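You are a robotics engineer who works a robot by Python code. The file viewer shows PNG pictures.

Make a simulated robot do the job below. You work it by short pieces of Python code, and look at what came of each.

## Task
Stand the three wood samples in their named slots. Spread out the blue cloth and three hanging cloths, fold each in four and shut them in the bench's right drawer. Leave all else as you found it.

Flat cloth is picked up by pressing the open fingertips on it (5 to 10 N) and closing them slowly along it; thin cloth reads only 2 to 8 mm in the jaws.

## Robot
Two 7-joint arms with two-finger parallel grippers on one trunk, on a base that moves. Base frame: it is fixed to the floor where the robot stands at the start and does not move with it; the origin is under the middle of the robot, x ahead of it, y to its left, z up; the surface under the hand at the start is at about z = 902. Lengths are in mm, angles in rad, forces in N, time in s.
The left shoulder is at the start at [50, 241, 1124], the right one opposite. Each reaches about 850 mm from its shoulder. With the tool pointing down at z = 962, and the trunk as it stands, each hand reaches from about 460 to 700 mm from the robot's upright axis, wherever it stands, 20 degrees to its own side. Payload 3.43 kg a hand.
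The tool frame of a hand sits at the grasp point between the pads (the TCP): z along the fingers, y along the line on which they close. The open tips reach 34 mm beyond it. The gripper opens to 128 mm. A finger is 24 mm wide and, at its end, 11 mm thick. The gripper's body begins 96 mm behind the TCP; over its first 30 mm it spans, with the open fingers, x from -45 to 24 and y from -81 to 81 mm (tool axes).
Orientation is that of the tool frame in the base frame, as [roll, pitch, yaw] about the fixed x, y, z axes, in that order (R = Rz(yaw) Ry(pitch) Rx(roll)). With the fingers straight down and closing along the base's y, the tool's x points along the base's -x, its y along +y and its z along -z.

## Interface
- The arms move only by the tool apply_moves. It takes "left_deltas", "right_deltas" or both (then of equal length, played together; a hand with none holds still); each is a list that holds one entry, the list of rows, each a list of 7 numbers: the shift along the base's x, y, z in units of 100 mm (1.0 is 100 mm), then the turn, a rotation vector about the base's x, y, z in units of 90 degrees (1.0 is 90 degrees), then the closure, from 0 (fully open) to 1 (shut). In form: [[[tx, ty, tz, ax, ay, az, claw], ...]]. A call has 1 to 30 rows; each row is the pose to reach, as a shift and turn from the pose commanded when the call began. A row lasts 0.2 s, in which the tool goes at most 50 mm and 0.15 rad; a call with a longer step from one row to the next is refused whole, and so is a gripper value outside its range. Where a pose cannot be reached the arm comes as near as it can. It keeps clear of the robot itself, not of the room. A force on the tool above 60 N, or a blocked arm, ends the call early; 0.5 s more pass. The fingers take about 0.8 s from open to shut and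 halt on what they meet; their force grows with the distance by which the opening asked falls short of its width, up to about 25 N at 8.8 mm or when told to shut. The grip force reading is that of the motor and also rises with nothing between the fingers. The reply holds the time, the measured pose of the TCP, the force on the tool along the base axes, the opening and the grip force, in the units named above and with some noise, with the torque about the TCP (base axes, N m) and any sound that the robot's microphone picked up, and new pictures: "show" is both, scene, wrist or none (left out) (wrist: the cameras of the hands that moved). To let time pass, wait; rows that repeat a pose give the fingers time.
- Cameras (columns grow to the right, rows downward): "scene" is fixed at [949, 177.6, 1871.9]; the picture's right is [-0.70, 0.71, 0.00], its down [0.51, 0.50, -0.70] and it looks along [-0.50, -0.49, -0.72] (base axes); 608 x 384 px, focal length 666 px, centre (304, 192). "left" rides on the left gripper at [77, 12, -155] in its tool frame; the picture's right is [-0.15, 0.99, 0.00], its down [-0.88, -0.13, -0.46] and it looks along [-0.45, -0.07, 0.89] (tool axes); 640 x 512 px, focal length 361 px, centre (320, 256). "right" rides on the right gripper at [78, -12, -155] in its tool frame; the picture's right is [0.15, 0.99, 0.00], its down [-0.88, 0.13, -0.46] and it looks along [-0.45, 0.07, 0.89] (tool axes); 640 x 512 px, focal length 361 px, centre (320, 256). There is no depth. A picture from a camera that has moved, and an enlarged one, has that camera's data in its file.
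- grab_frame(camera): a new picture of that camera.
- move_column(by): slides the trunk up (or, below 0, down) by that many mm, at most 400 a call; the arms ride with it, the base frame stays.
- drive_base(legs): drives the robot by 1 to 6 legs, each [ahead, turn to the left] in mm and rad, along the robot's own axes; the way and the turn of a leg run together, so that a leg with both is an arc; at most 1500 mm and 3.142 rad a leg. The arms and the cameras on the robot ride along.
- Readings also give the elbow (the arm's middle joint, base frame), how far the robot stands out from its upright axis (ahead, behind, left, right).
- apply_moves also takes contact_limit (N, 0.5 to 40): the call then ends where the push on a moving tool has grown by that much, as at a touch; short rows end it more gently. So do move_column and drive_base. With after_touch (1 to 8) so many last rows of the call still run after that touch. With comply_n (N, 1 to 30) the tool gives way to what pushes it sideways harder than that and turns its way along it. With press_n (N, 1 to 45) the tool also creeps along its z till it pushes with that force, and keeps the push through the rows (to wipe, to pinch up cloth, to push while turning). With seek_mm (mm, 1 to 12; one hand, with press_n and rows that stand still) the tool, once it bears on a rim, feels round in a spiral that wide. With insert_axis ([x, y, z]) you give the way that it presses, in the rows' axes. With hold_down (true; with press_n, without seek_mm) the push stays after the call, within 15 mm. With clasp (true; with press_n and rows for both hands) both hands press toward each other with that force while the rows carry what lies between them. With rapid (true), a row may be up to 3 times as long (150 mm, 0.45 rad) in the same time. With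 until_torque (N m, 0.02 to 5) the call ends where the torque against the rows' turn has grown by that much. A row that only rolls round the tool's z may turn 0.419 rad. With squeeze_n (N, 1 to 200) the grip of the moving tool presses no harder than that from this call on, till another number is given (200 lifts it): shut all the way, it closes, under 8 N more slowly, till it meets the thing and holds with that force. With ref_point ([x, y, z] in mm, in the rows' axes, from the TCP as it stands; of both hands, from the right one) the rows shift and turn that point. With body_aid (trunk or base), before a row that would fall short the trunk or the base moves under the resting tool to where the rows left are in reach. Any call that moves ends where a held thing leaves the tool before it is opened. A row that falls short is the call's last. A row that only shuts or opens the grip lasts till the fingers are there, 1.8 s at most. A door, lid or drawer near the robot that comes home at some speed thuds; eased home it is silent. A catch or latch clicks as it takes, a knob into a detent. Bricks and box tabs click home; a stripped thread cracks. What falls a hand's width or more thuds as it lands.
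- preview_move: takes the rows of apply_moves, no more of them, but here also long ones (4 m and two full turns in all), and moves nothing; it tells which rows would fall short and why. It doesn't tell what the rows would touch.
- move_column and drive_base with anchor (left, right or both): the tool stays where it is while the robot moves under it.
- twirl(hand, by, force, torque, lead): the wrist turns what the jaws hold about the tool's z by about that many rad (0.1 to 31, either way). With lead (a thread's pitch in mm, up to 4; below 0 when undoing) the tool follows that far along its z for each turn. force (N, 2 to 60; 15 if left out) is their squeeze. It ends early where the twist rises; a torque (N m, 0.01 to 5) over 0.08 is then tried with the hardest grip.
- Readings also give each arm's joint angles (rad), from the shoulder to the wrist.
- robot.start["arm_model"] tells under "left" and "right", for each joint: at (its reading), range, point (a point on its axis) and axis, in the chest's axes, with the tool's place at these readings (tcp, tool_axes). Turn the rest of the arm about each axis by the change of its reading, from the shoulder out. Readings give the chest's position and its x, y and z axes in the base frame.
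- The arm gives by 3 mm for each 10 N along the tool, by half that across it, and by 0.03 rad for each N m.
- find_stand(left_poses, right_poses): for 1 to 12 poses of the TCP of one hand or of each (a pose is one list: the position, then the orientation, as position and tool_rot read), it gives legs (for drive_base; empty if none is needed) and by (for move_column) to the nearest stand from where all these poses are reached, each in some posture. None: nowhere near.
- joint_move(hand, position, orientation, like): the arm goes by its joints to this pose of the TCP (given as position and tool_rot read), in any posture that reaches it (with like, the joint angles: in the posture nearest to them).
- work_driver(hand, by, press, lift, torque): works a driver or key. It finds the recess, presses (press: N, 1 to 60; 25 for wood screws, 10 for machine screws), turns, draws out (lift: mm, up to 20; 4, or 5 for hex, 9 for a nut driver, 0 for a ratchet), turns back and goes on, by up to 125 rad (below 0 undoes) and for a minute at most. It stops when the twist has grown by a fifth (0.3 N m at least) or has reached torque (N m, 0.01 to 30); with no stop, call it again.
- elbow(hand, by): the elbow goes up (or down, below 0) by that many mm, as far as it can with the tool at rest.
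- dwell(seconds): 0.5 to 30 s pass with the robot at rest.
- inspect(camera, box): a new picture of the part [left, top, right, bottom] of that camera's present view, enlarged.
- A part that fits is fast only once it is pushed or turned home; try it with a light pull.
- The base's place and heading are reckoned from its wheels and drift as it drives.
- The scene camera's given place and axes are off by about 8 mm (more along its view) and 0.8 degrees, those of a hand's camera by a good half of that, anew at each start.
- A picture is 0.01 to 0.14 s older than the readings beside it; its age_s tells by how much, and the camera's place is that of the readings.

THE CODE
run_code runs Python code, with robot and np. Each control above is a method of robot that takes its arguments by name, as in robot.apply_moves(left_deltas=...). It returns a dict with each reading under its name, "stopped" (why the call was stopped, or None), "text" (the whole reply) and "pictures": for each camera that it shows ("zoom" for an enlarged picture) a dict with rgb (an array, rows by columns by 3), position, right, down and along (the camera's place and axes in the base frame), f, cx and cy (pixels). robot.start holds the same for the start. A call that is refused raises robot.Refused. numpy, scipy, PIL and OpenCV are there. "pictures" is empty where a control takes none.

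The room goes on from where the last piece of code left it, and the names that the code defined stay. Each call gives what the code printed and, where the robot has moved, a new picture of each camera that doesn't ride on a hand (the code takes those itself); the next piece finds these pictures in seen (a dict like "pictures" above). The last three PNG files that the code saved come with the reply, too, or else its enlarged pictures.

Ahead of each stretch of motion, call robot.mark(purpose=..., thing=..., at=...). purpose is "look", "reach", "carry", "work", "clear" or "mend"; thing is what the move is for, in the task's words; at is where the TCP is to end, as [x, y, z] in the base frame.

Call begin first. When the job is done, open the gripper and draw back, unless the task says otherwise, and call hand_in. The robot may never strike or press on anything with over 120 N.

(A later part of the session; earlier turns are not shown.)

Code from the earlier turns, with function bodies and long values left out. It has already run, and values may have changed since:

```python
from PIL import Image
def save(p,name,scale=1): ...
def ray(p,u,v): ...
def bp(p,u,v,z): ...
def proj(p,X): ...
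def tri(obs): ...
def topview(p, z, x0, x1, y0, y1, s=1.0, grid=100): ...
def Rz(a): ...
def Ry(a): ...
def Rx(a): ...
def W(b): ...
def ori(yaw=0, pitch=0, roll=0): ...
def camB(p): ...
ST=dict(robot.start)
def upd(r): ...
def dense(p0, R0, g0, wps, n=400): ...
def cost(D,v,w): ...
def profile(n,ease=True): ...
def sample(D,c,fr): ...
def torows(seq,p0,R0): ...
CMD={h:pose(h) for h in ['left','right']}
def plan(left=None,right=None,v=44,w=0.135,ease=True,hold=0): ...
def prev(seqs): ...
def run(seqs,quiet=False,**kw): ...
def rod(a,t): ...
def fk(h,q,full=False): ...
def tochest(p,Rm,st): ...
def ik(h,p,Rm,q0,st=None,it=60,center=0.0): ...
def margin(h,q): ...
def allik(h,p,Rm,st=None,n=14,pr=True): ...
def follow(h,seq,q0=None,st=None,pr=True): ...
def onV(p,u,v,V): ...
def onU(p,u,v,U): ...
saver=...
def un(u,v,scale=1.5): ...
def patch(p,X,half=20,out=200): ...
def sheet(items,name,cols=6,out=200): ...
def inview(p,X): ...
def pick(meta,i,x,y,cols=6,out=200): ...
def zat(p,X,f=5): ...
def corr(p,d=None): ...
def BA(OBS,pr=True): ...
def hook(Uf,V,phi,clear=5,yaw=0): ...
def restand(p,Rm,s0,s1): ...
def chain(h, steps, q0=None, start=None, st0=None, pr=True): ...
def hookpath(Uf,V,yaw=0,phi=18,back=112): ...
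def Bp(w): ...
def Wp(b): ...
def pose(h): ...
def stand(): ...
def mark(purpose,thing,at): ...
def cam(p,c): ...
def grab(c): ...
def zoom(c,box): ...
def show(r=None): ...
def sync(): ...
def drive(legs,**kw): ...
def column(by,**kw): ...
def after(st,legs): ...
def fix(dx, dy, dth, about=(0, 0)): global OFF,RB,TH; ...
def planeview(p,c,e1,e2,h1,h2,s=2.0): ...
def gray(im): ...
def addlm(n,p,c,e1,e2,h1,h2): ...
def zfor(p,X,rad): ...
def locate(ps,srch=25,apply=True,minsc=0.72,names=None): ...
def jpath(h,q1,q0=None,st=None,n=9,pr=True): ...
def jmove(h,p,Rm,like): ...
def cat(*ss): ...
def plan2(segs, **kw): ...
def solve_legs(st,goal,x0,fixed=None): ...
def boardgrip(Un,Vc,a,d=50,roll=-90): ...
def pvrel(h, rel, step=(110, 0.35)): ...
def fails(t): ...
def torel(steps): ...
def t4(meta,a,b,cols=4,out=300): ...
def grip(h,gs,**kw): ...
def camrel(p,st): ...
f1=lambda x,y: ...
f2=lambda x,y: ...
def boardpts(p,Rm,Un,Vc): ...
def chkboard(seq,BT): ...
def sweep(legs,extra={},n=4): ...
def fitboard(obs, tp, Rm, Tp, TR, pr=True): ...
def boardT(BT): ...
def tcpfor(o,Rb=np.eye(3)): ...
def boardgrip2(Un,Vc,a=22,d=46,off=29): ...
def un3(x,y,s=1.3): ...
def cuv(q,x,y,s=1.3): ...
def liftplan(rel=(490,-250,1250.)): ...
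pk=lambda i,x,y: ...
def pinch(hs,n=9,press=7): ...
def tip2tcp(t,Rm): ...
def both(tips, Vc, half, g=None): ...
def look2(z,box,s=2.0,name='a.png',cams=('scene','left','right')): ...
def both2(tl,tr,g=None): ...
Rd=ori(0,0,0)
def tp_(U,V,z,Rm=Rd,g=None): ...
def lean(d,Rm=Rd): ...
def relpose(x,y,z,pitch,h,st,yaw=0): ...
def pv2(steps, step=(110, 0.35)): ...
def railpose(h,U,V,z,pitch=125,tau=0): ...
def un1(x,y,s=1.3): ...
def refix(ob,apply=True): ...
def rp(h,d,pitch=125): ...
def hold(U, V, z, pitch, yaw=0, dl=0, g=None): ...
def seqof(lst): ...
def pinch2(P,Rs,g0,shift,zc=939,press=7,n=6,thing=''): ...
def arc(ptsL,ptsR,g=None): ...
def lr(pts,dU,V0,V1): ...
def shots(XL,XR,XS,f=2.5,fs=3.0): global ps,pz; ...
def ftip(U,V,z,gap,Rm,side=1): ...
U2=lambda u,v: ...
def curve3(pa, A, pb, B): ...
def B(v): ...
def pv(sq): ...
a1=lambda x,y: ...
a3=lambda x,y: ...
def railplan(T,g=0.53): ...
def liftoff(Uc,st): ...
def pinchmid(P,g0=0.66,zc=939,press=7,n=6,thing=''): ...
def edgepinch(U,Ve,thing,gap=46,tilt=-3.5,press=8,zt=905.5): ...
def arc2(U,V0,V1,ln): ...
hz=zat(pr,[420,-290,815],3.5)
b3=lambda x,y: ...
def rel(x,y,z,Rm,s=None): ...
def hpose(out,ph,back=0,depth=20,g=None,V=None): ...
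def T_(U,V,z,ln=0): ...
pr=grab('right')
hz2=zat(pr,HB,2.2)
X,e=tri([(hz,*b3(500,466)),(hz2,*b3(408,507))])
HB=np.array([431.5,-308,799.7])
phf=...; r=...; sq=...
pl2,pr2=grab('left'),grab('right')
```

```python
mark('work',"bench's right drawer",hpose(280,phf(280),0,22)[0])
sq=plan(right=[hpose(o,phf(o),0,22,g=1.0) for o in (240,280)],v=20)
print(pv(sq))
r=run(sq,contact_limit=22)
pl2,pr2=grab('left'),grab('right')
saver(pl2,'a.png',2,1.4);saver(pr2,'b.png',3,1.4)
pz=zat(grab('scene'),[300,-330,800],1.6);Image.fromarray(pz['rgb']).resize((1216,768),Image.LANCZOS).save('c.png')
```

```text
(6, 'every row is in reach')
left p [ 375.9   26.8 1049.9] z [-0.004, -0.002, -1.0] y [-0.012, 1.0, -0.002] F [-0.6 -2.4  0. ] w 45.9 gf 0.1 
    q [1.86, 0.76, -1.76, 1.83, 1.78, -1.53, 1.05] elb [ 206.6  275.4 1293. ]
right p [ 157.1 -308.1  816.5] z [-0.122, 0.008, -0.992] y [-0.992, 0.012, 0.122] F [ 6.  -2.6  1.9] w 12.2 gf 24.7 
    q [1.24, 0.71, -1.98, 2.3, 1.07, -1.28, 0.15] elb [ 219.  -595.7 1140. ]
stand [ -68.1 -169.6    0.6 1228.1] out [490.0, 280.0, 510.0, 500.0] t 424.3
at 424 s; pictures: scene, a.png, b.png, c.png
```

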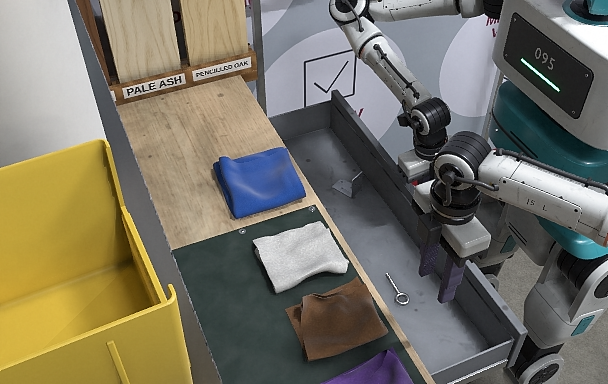

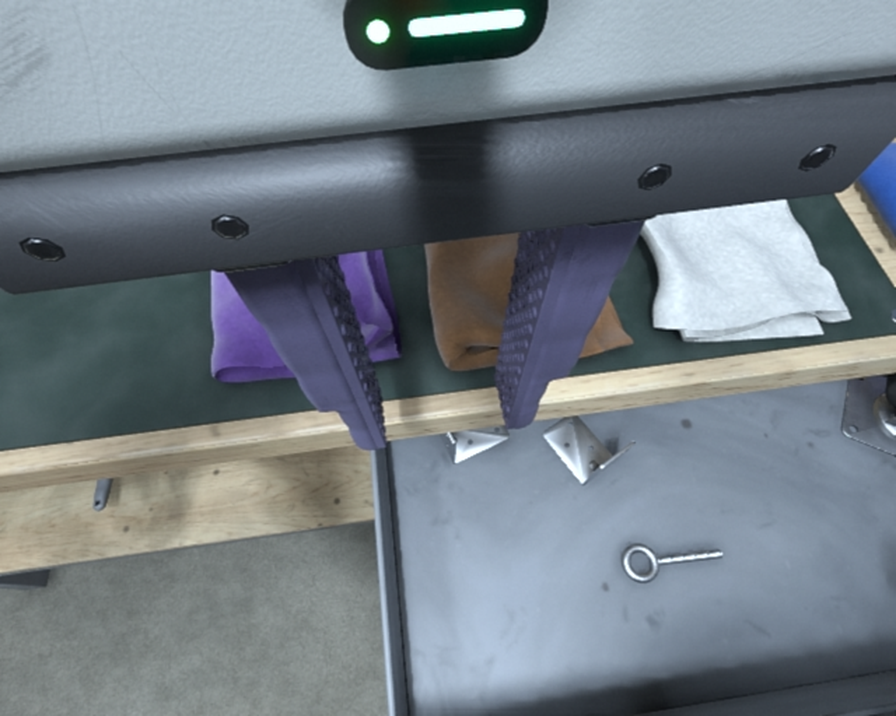

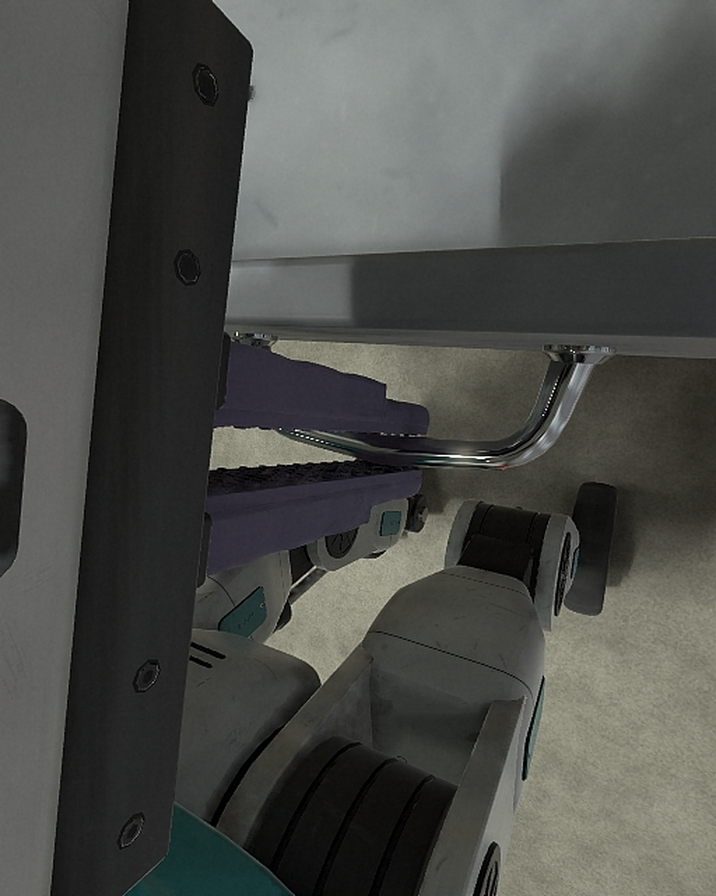

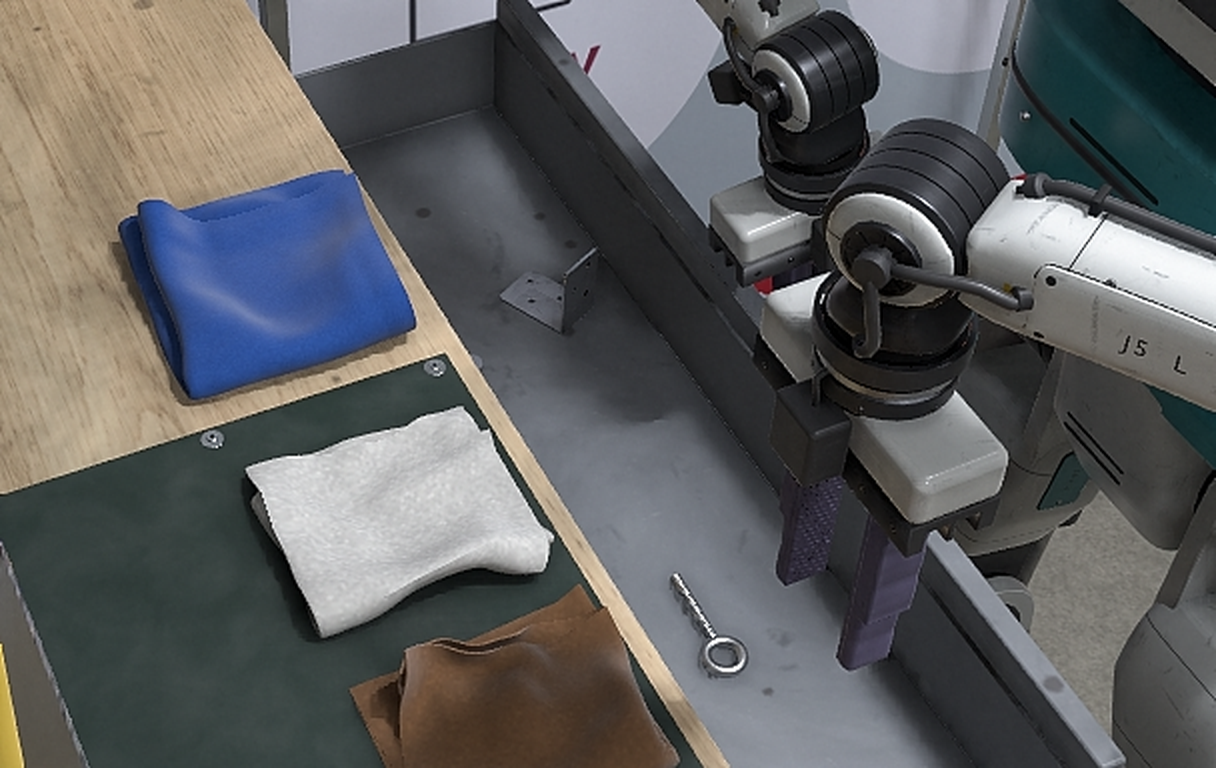

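```python
sync();p0,R0=CMD['right']
mark('clear',"bench's right drawer",[400,-345,1040])
sq=cat({'right':[(p0,R0,0.81),(p0,R0,0.81)]},plan(right=[(p0+[2,0,60],R0,0.81),([190,-315,950],ori(0,-4,-85),0.75),([290,-335,1020],ori(0,0,-45),0.6),([385,-345,1035],Rd,0.5)],v=40,w=0.14))
print(pv(sq))
r=run(sq)
pl2,pr2=grab('left'),grab('right');psn=zat(grab('scene'),[300,-330,800],1.6)
saver(pr2,'b.png',2,1.6)
Image.fromarray(np.vstack([topview(p_,760,180,520,-740,120,1.4,50) for p_ in (pl2,pr2,psn)])).save('a.png')
```

```text
(18, 'every row is in reach')
left p [ 375.5   26.8 1050. ] z [-0.004, -0.002, -1.0] y [-0.012, 1.0, -0.002] F [-2.3 -1.5  0.3] w 45.9 gf 0.1 
    q [1.86, 0.76, -1.76, 1.83, 1.78, -1.53, 1.05] elb [ 206.6  275.4 1293. ]
right p [ 381.5 -345.2 1031.1] z [-0.005, 0.018, -1.0] y [-0.006, 1.0, 0.018] F [ 0.4 -1.7 -1.4] w 64.3 gf 0.0 
    q [1.7, 0.76, -1.62, 1.83, 1.69, -1.58, 1.08] elb [ 224.9 -605.1 1260. ]
stand [ -68.1 -169.6    0.6 1228.5] out [490.0, 280.0, 510.0, 500.0] t 429.7
at 430 s; pictures: scene, b.png, a.png
```

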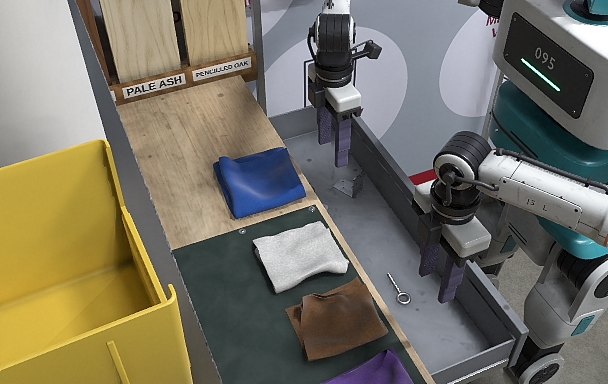

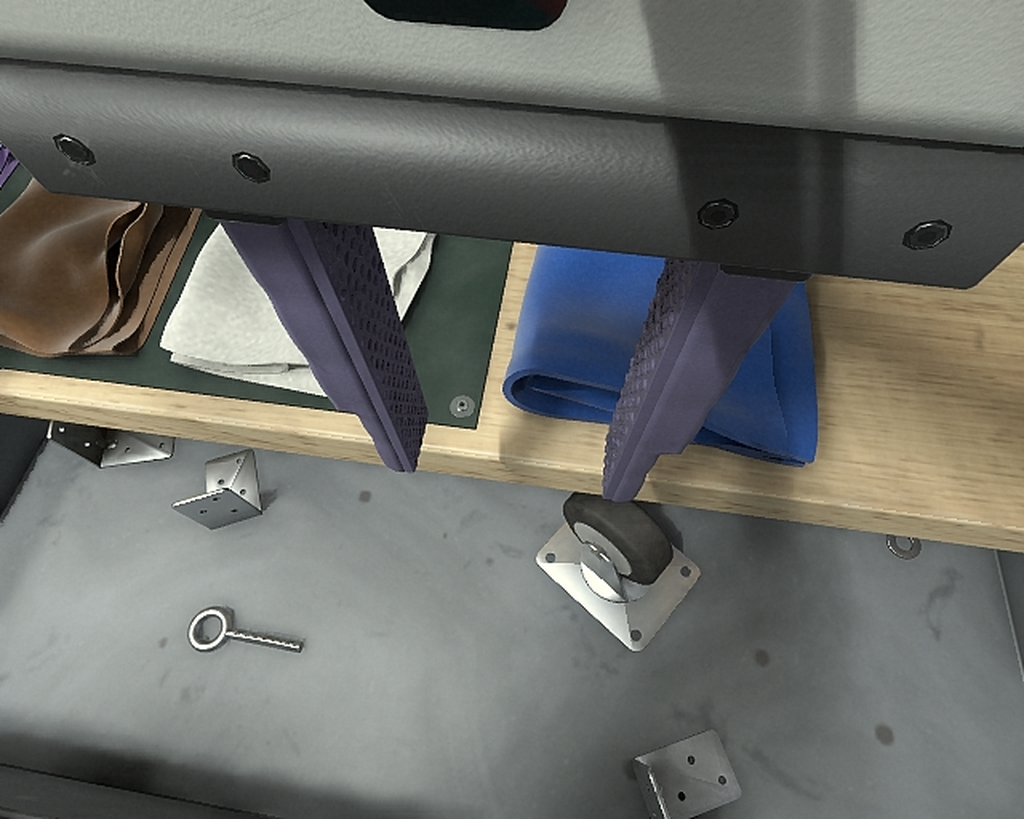

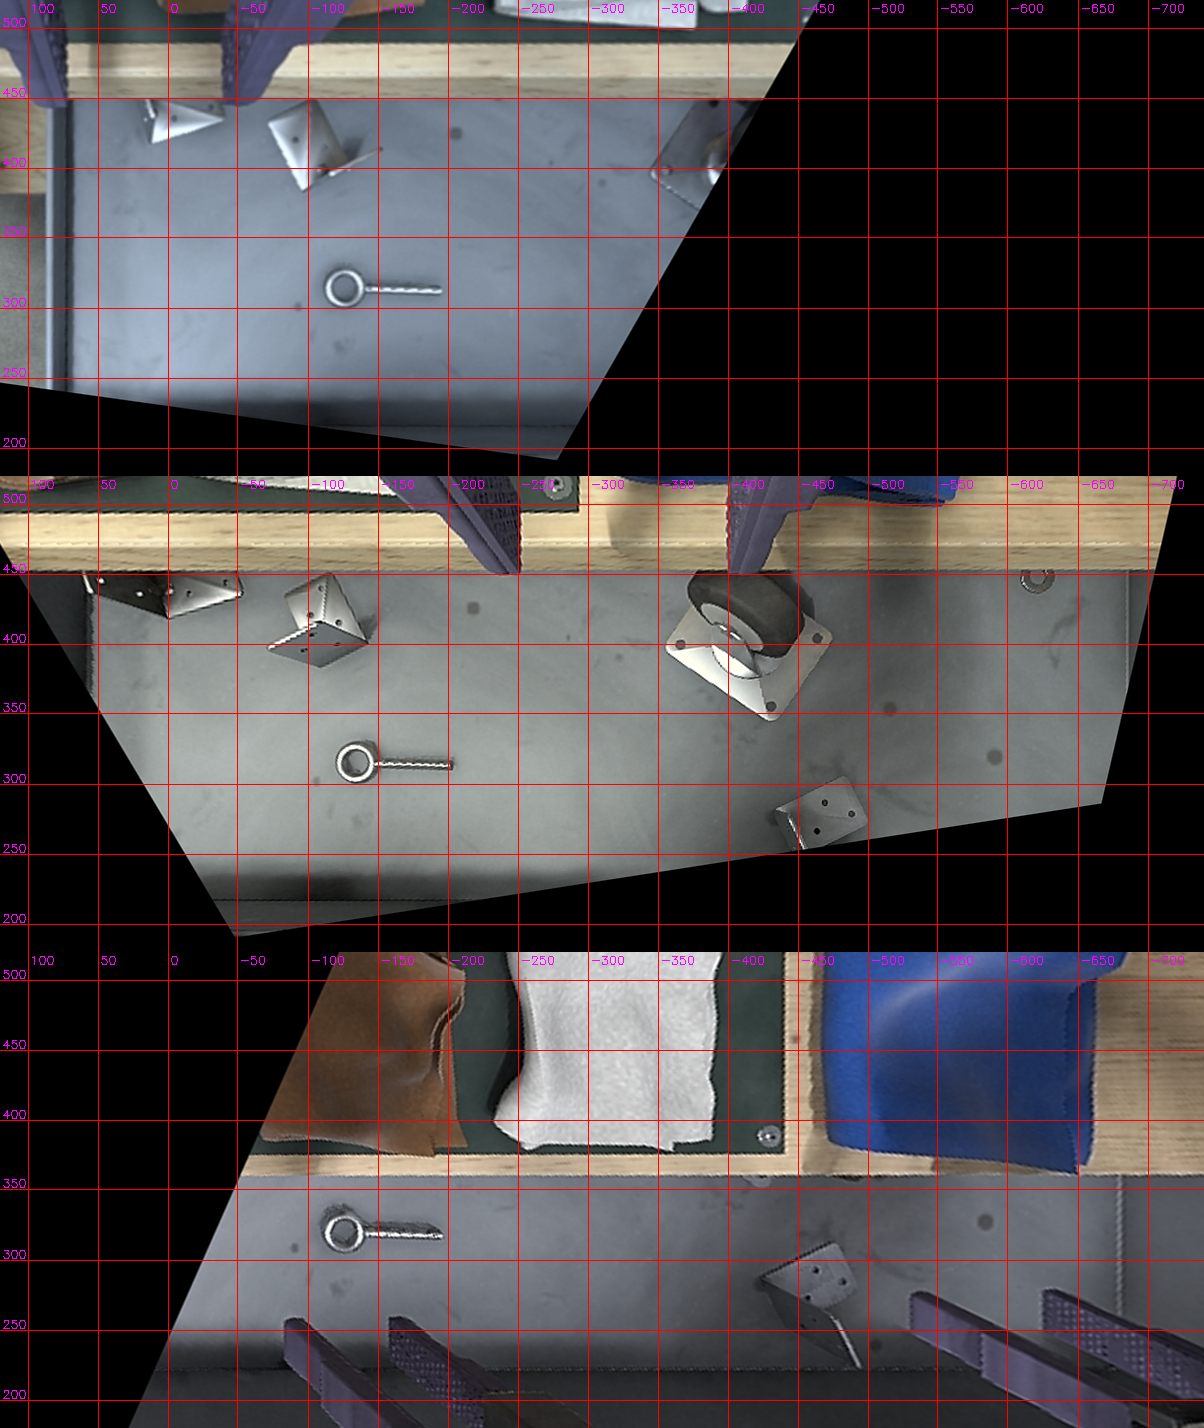

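```python
def back(p_,U,V,z=760): return proj(p_,[U,V,z])
for n,a,b in [('stain',(424.5,-205.5),(426,-218)),('stain2',(301,-93),(302,-106)),('eye',(314,-126),(315.5,-134))]:
    print(n,tri([(pl2,*back(pl2,*a)),(pr2,*back(pr2,*b))]))
print('stain R',tri([(pr2,*back(pr2,319,-590)),(psn,*back(psn,327,-584))]))
print('stain2 scene',tri([(pl2,*back(pl2,301,-93)),(psn,*back(psn,308,-90))]))
zf=766
for n,p_,pts in [('left wall foot',pl2,[(400,68),(260,68)]),('left wall foot R',pr2,[(400,54)]),('front foot',pl2,[(216,-150)]),('front foot R',pr2,[(217,-150)]),('right wall',pr2,[(400,-685)]),('right wall S',psn,[(320,-680)])]:
    print(n,[bp(p_,*back(p_,*q),zf) for q in pts])
print('left wall top',[bp(pl2,*back(pl2,400,V),z) for V in (80,86) for z in (835,845)])
U2=lambda u,v:un(u,v,1.6)
for q in [(503,385),(530,371),(530,410),(812,463),(790,450)]: print(q,onU(pr2,*U2(*q),436),bp(pr2,*U2(*q),915))
bz=zat(grab('right'),[470,-400,915],2.2);saver(bz,'b.png',2,1.6)
Image.fromarray(topview(zat(grab('scene'),[515,-400,915],4),915,400,640,-540,-280,3,50)).save('a.png')
```

```text
stain (array([ 429.3, -213.3,  745.7]), [array([0.1, 0.6]), array([ 0.1, -0.6])])
stain2 (array([301.4, -97.2, 745.2]), [array([0.1, 0.5]), array([ 0.2, -0.5])])
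eye (array([ 315. , -129.2,  751. ]), [array([0.2, 0.7]), array([ 0.2, -0.7])])
stain R (array([ 320. , -598.8,  744.6]), [array([-0.5,  0.3]), array([0.3, 0.2])])
stain2 scene (array([301.2, -97.6, 745.5]), [array([-0.3,  0.3]), array([0.3, 0.2])])
left wall foot [array([398.7,  67.5, 766. ]), array([260.6,  67.5, 766. ])]
left wall foot R [array([398.6,  48.2, 766. ])]
front foot [array([ 217.2, -147.5,  766. ])]
front foot R [array([ 218.2, -152.9,  766. ])]
right wall [array([ 398.6, -680.4,  766. ])]
right wall S [array([ 322.7, -673.5,  766. ])]
left wall top [array([383.7,  72.3, 835. ]), array([381.5,  71.3, 845. ]), array([383.7,  77.3, 835. ]), array([381.5,  76.1, 845. ])]
(503, 385) [ 436.  -330.7  947. ] [ 453.6 -326.9  915. ]
(530, 371) [ 436.  -343.6  963.2] [ 464.4 -340.2  915. ]
(530, 410) [ 436.  -344.   924.2] [ 440.6 -343.5  915. ]
(812, 463) [ 436.  -492.5  904.2] [ 430.9 -487.4  915. ]
(790, 450) [ 436.  -476.5  916.2] [ 436.6 -477.1  915. ]
at 430 s; pictures: b.png, a.png
```

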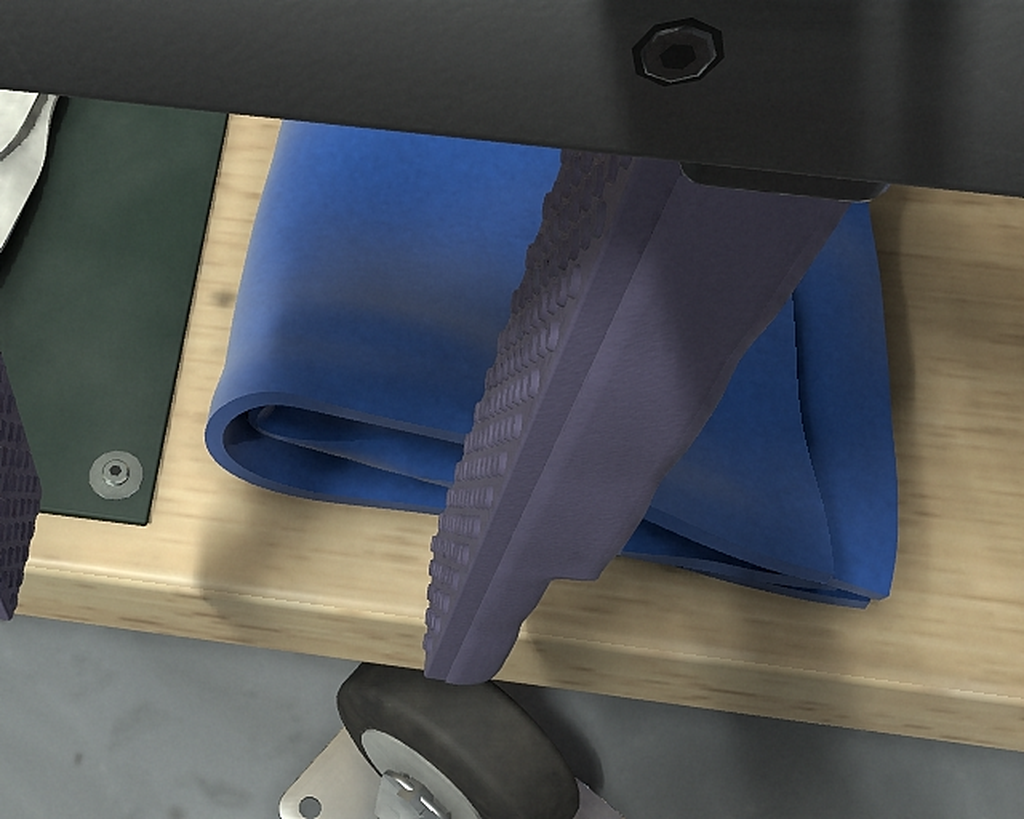

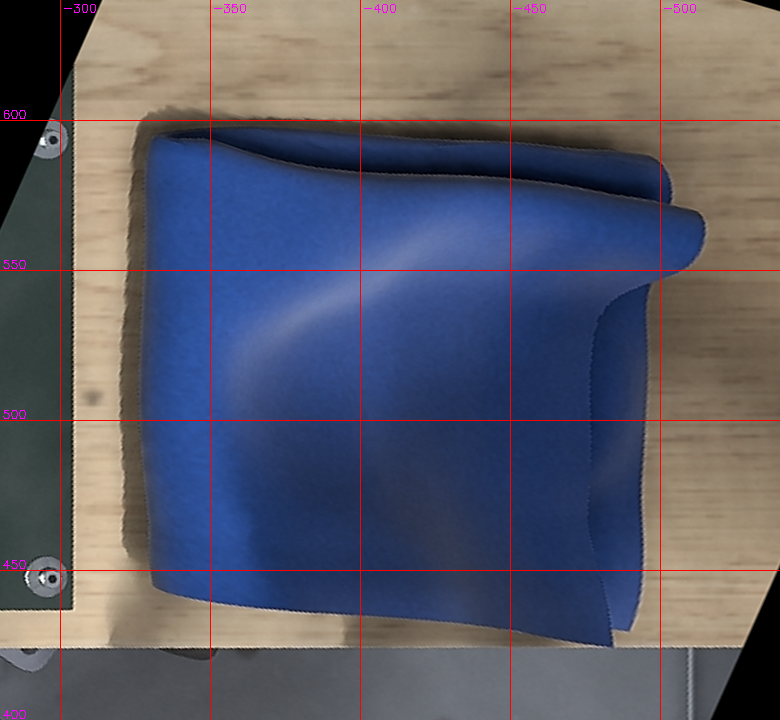

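```python
Image.fromarray(np.vstack([topview(p_,745.5,180,480,-740,120,1.5,50) for p_ in (pl2,pr2,psn)])).save('a.png')
```

```text
at 430 s; pictures: a.png
```

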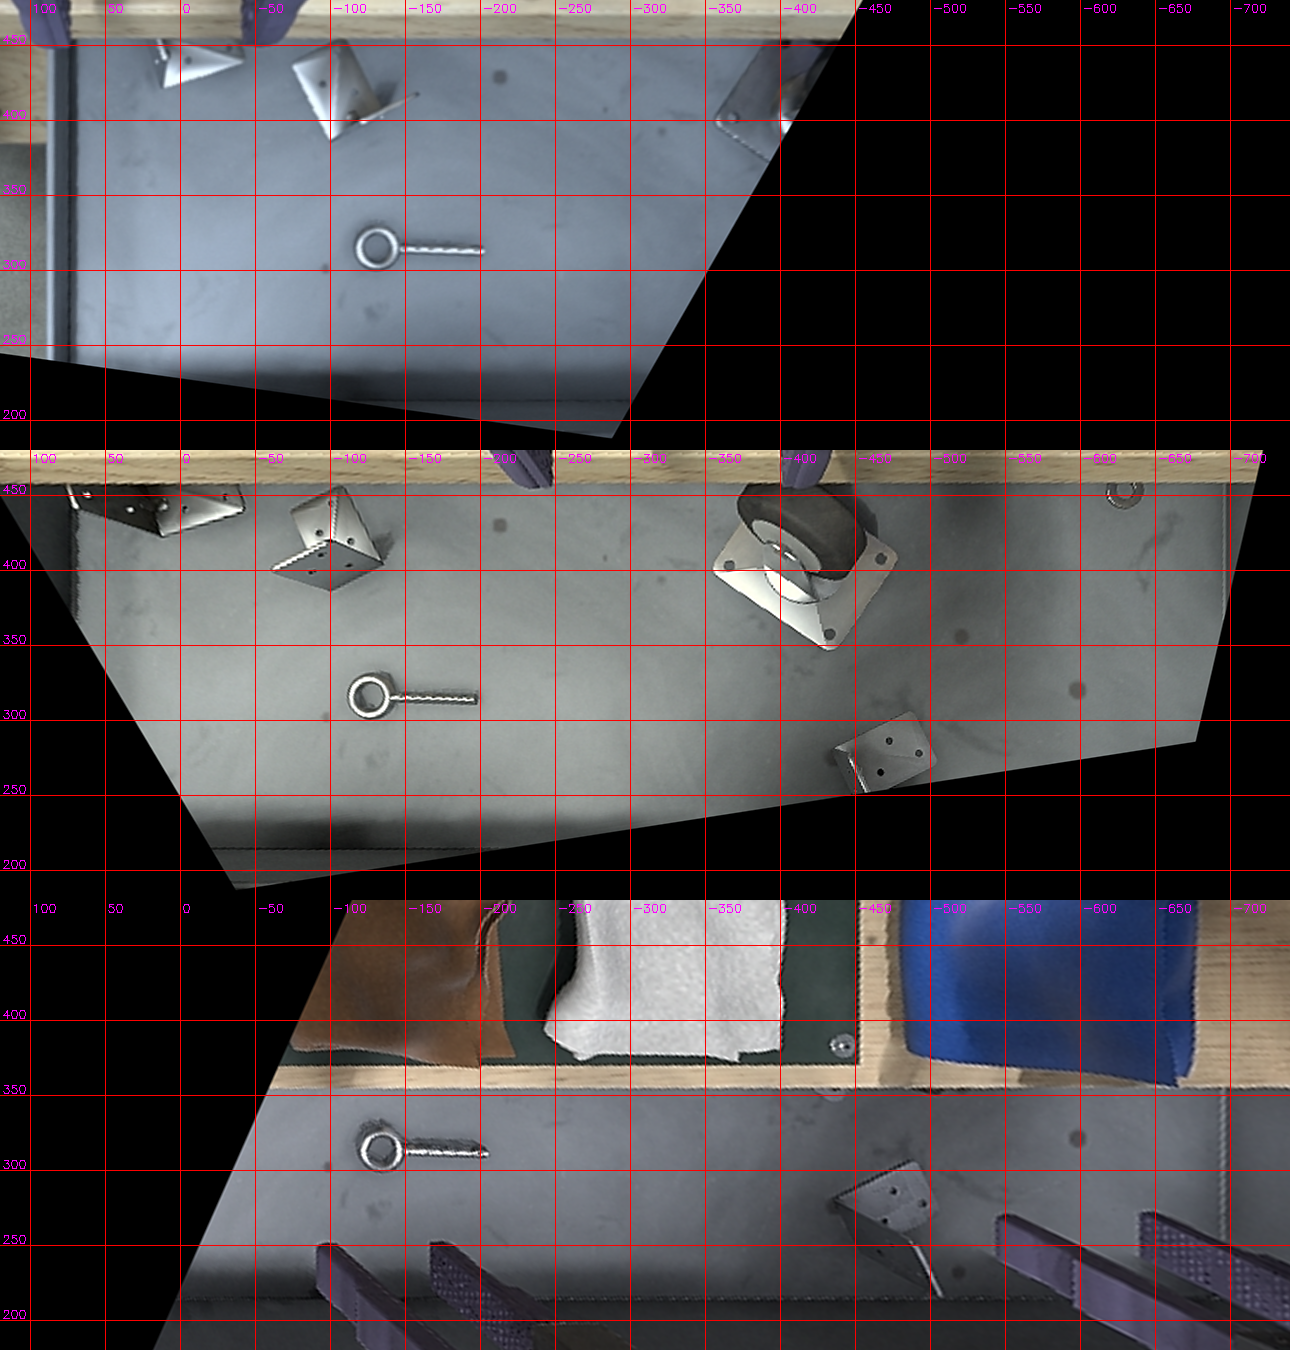

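```python
def creasepinch(h,U,Vf,gap,tilt,zt,frac,thing,press=7,via=[]):
    # Vf: face of the left finger; frac: share of the closing done by the left finger
    Rl=lean(tilt);g0=1-gap/128;Vc_=Vf-gap/2
    mark('reach',thing,tip2tcp([U,Vc_,zt],Rl))
    sq=plan(**{h:via+[tp_(U,Vc_,zt+50,Rl,g0),tp_(U,Vc_,zt+4,Rl,g0)]},v=32)
    res=pv(sq)
    if 'every' not in res[1]: print(res);return
    r=run(sq,quiet=True)
    if r['stopped']: show(r);return r
    shift=-(frac-0.5)*(gap-8)*Rl[:,1]*[0,1,0];n=5
    mark('work',thing,tip2tcp([U,Vc_,zt],Rl)+shift)
    return run({h:[(CMD[h][0],CMD[h][1],g0)]*3+[(CMD[h][0]+shift*k/n,CMD[h][1],g0+(1-g0)*k/n if k<n else 1.0) for k in range(1,n+1)]+[(CMD[h][0]+shift,CMD[h][1],1.0)]*2},press_n=press)
sync()
r=creasepinch('right',513,-321,60,-8,909.5,0.95,'blue cloth',press=7,via=[tp_(470,-349,990,lean(-5),0.53)])
p=grab('right');saver(p,'a.png',2,1.4)
pz=zat(grab('scene'),[513,-400,920],4);Image.fromarray(pz['rgb']).resize((1216,768),Image.LANCZOS).save('c.png')
```

```text
left p [ 375.1   27.3 1050.1] z [-0.002, -0.002, -1.0] y [-0.012, 1.0, -0.002] F [-2.1 -3.1 -0.5] w 45.9 gf 0.1 
    q [1.86, 0.76, -1.76, 1.83, 1.78, -1.53, 1.05] elb [ 206.6  275.4 1293. ]
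right p [ 513.3 -368.2  943.2] z [-0.004, -0.141, -0.99] y [-0.007, 0.99, -0.141] F [1.4 0.8 7.6] w 14.3 gf 24.0 
    q [1.57, 0.42, -1.76, 1.13, 1.55, -1.5, 0.72] elb [ 278.1 -514.8 1225. ]
stand [ -68.1 -169.6    0.6 1228. ] out [630.0, 280.0, 510.0, 420.0] t 434.0
at 434 s; pictures: scene, a.png, c.png
```

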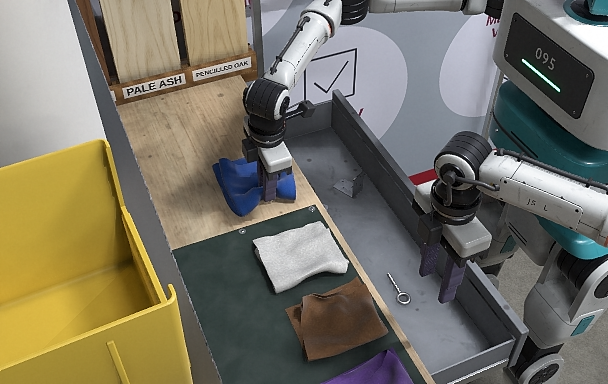

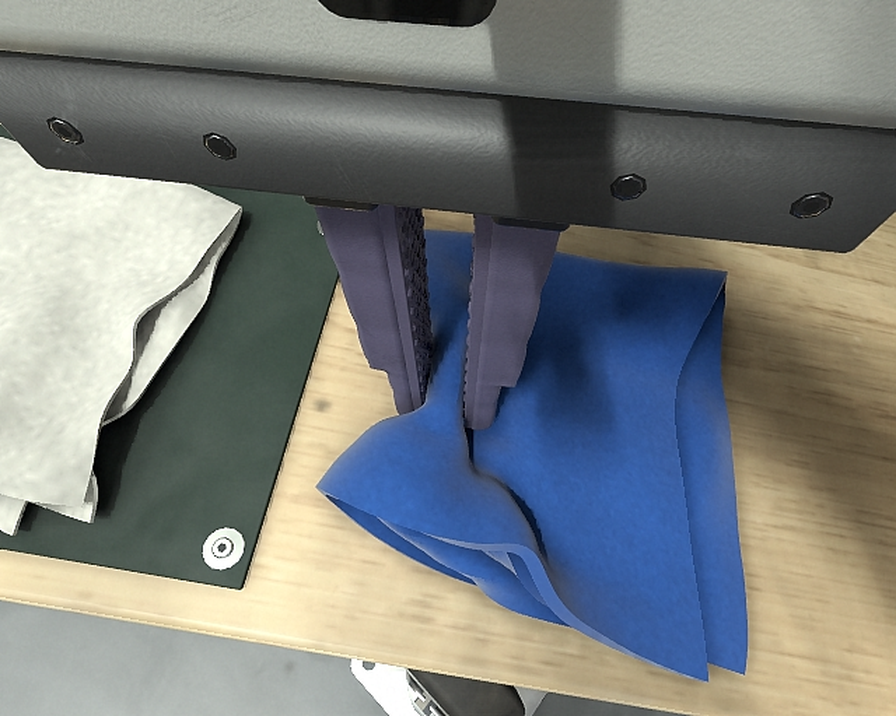

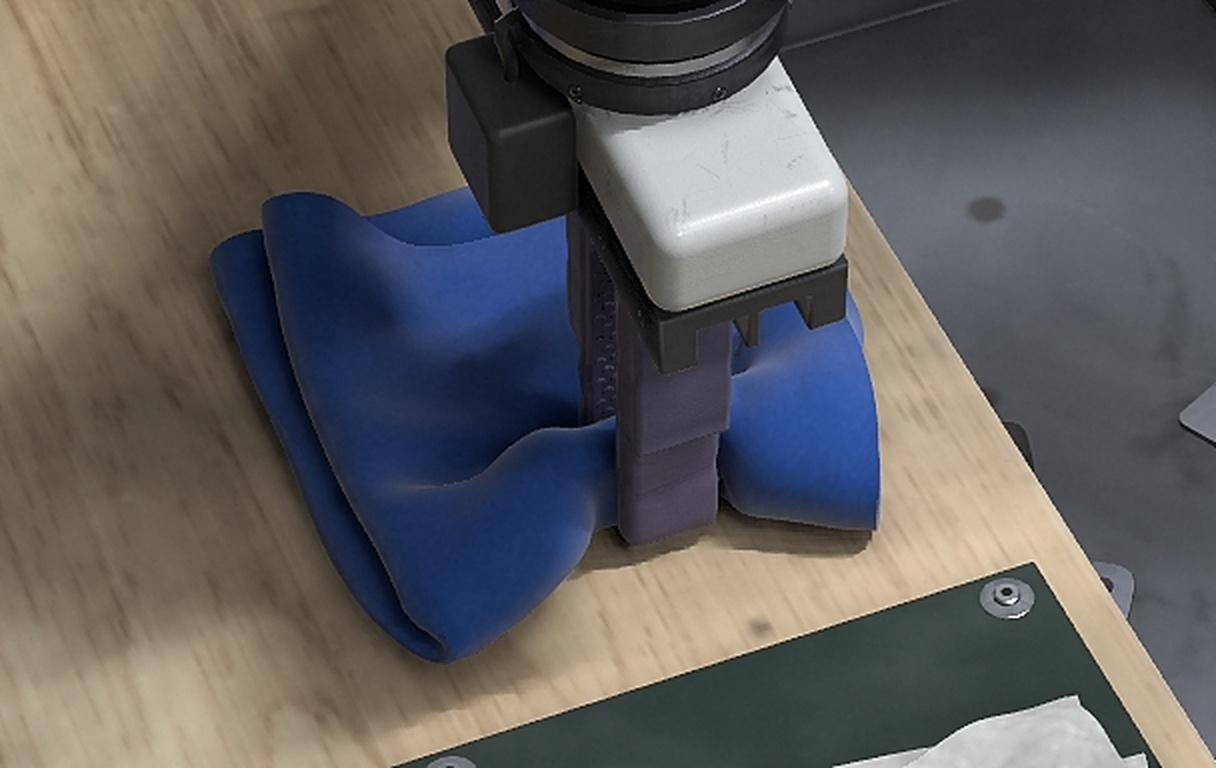

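```python
sync()
mark('carry','blue cloth',tip2tcp([320,-570,775],lean(-30)))
sq=plan(right=[tp_(513,-385,955,lean(-8),1.0),tp_(510,-430,1015,lean(-5),1.0),tp_(490,-485,1062,lean(-2),1.0),tp_(400,-570,1065,Rd,1.0),tp_(325,-640,1020,Rd,1.0),tp_(320,-655,940,Rd,1.0)],v=34)
res=pv(sq);print(res)
if 'every' in res[1]: r=run(sq)
p=grab('right');saver(p,'a.png',2,1.4)
pz=zat(grab('scene'),[320,-620,860],4);Image.fromarray(pz['rgb']).resize((1216,768),Image.LANCZOS).save('c.png')
```

```text
(17, 'every row is in reach')
left p [ 375.7   26.8 1050. ] z [-0.004, -0.002, -1.0] y [-0.012, 1.0, -0.002] F [-1.8 -4.2 -1.2] w 45.9 gf 0.1 
    q [1.86, 0.76, -1.76, 1.83, 1.78, -1.53, 1.05] elb [ 206.6  275.4 1293. ]
right p [ 319.7 -656.9  969.3] z [-0.002, -0.002, -1.0] y [0.004, 1.0, -0.002] F [-0.8 -1.3 -0.8] w 13.9 gf 23.4 
    q [1.64, 1.52, -1.71, 1.78, 1.56, -1.5, 0.28] elb [  26.7 -718.1 1227. ]
stand [ -68.1 -169.6    0.6 1227.8] out [490.0, 280.0, 510.0, 600.0] t 437.9
at 439 s; pictures: scene, a.png, c.png
```

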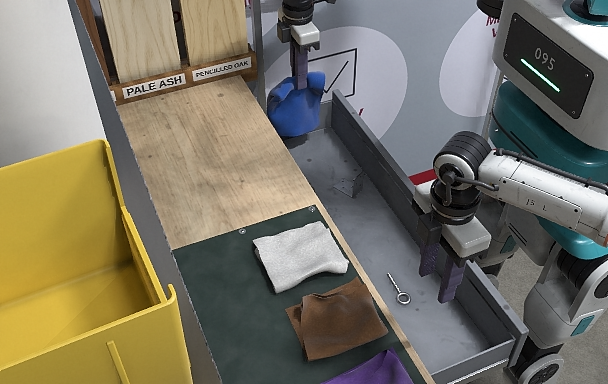

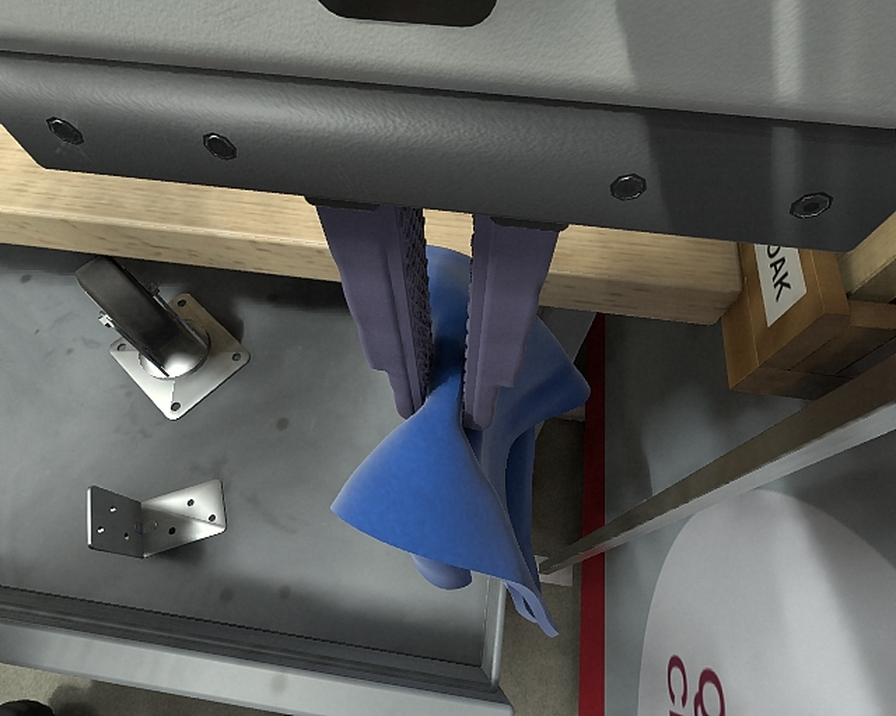

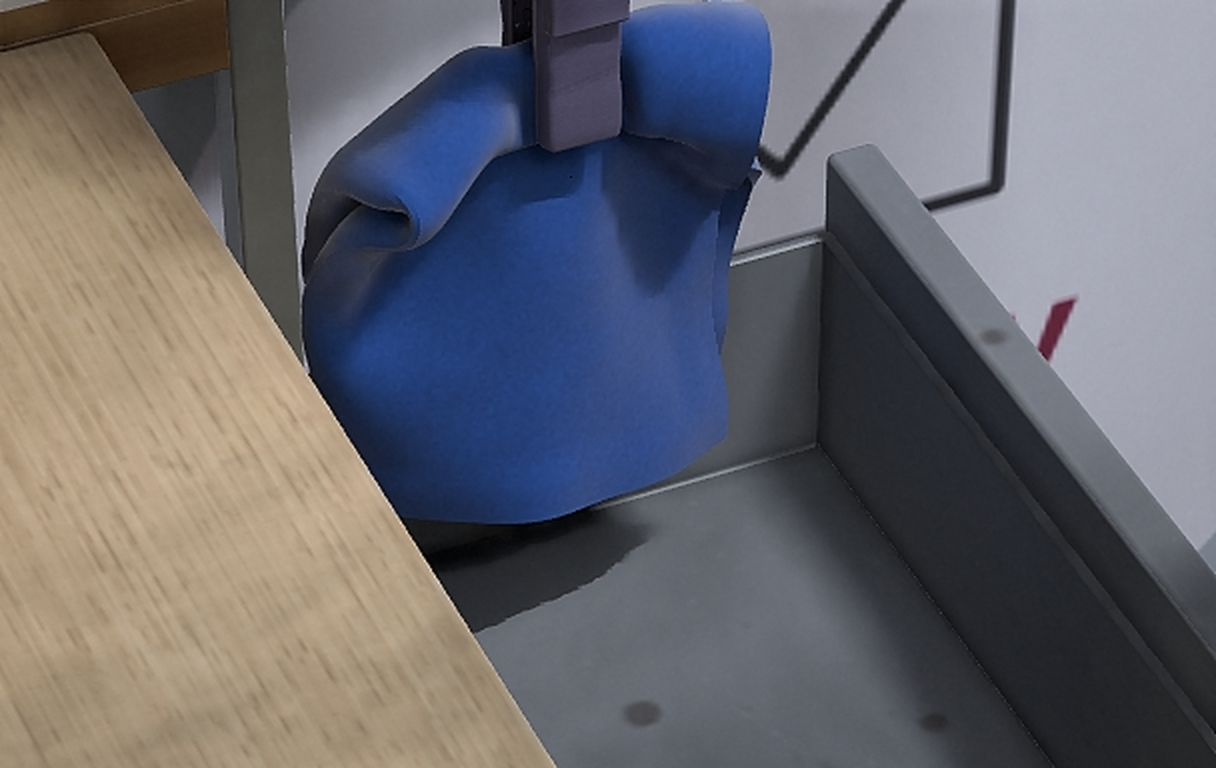

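```python
sync()
sq=plan(right=[tp_(322,-655,885,lean(-6),1.0),tp_(322,-640,850,lean(-12),1.0),tp_(322,-605,812,lean(-22),1.0),tp_(322,-566,778,lean(-32),1.0)],v=24)
res=pv(sq);print(res)
if 'every' in res[1]: r=run(sq)
p=grab('right');saver(p,'a.png',2,1.4)
pz=zat(grab('scene'),[320,-600,790],4);Image.fromarray(pz['rgb']).resize((1216,768),Image.LANCZOS).save('c.png')
```

```text
(10, 'every row is in reach')
left p [ 375.5   26.7 1050.1] z [-0.004, -0.002, -1.0] y [-0.012, 1.0, -0.002] F [-2.1 -1.7  0.5] w 45.9 gf 0.0 
    q [1.86, 0.76, -1.76, 1.83, 1.78, -1.53, 1.05] elb [ 206.6  275.4 1293. ]
right p [ 321.8 -547.5  807. ] z [0.003, -0.527, -0.85] y [-0.002, 0.85, -0.527] F [ 1.8 -1.3 -0.9] w 13.3 gf 22.3 
    q [1.35, 0.89, -2.04, 1.84, 0.97, -1.51, 1.17] elb [ 190.4 -637.3 1174. ]
stand [ -68.1 -169.6    0.6 1228.1] out [490.0, 280.0, 510.0, 540.0] t 441.4
at 442 s; pictures: scene, a.png, c.png
```

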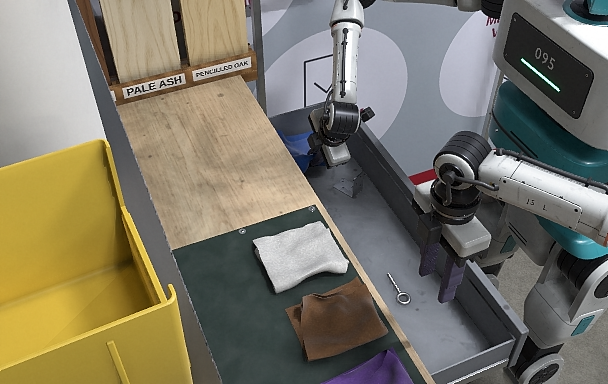

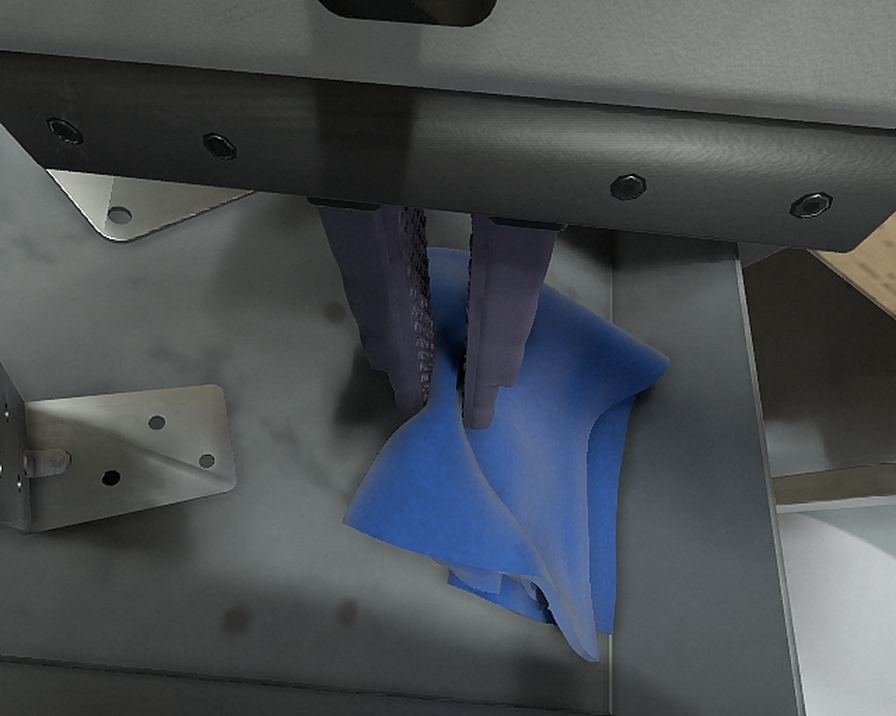

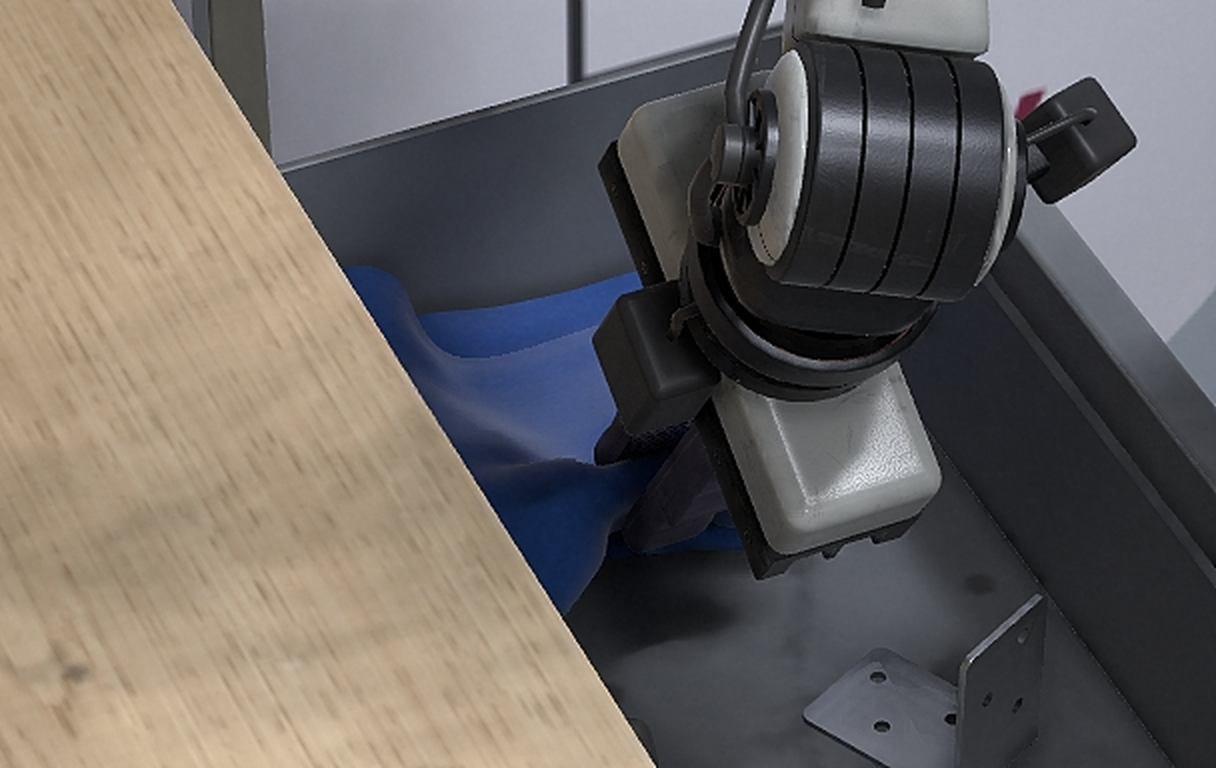

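```python
bz=zat(grab('right'),[270,-610,765],3);saver(bz,'a.png',2,1.6)
sz=zat(grab('scene'),[300,-590,760],6);Image.fromarray(sz['rgb']).resize((1216,768),Image.LANCZOS).save('c.png')
print(bp(p,*un(448,583,1.4),748),bp(p,*un(612,633,1.4),750),bp(p,*un(552,622,1.4),748),bp(p,*un(598,660,1.4),770))
```

```text
[ 255.3 -596.   748. ] [ 247.5 -691.4  750. ] [ 247.7 -654.4  748. ] [ 235.9 -661.   770. ]
at 442 s; pictures: a.png, c.png
```

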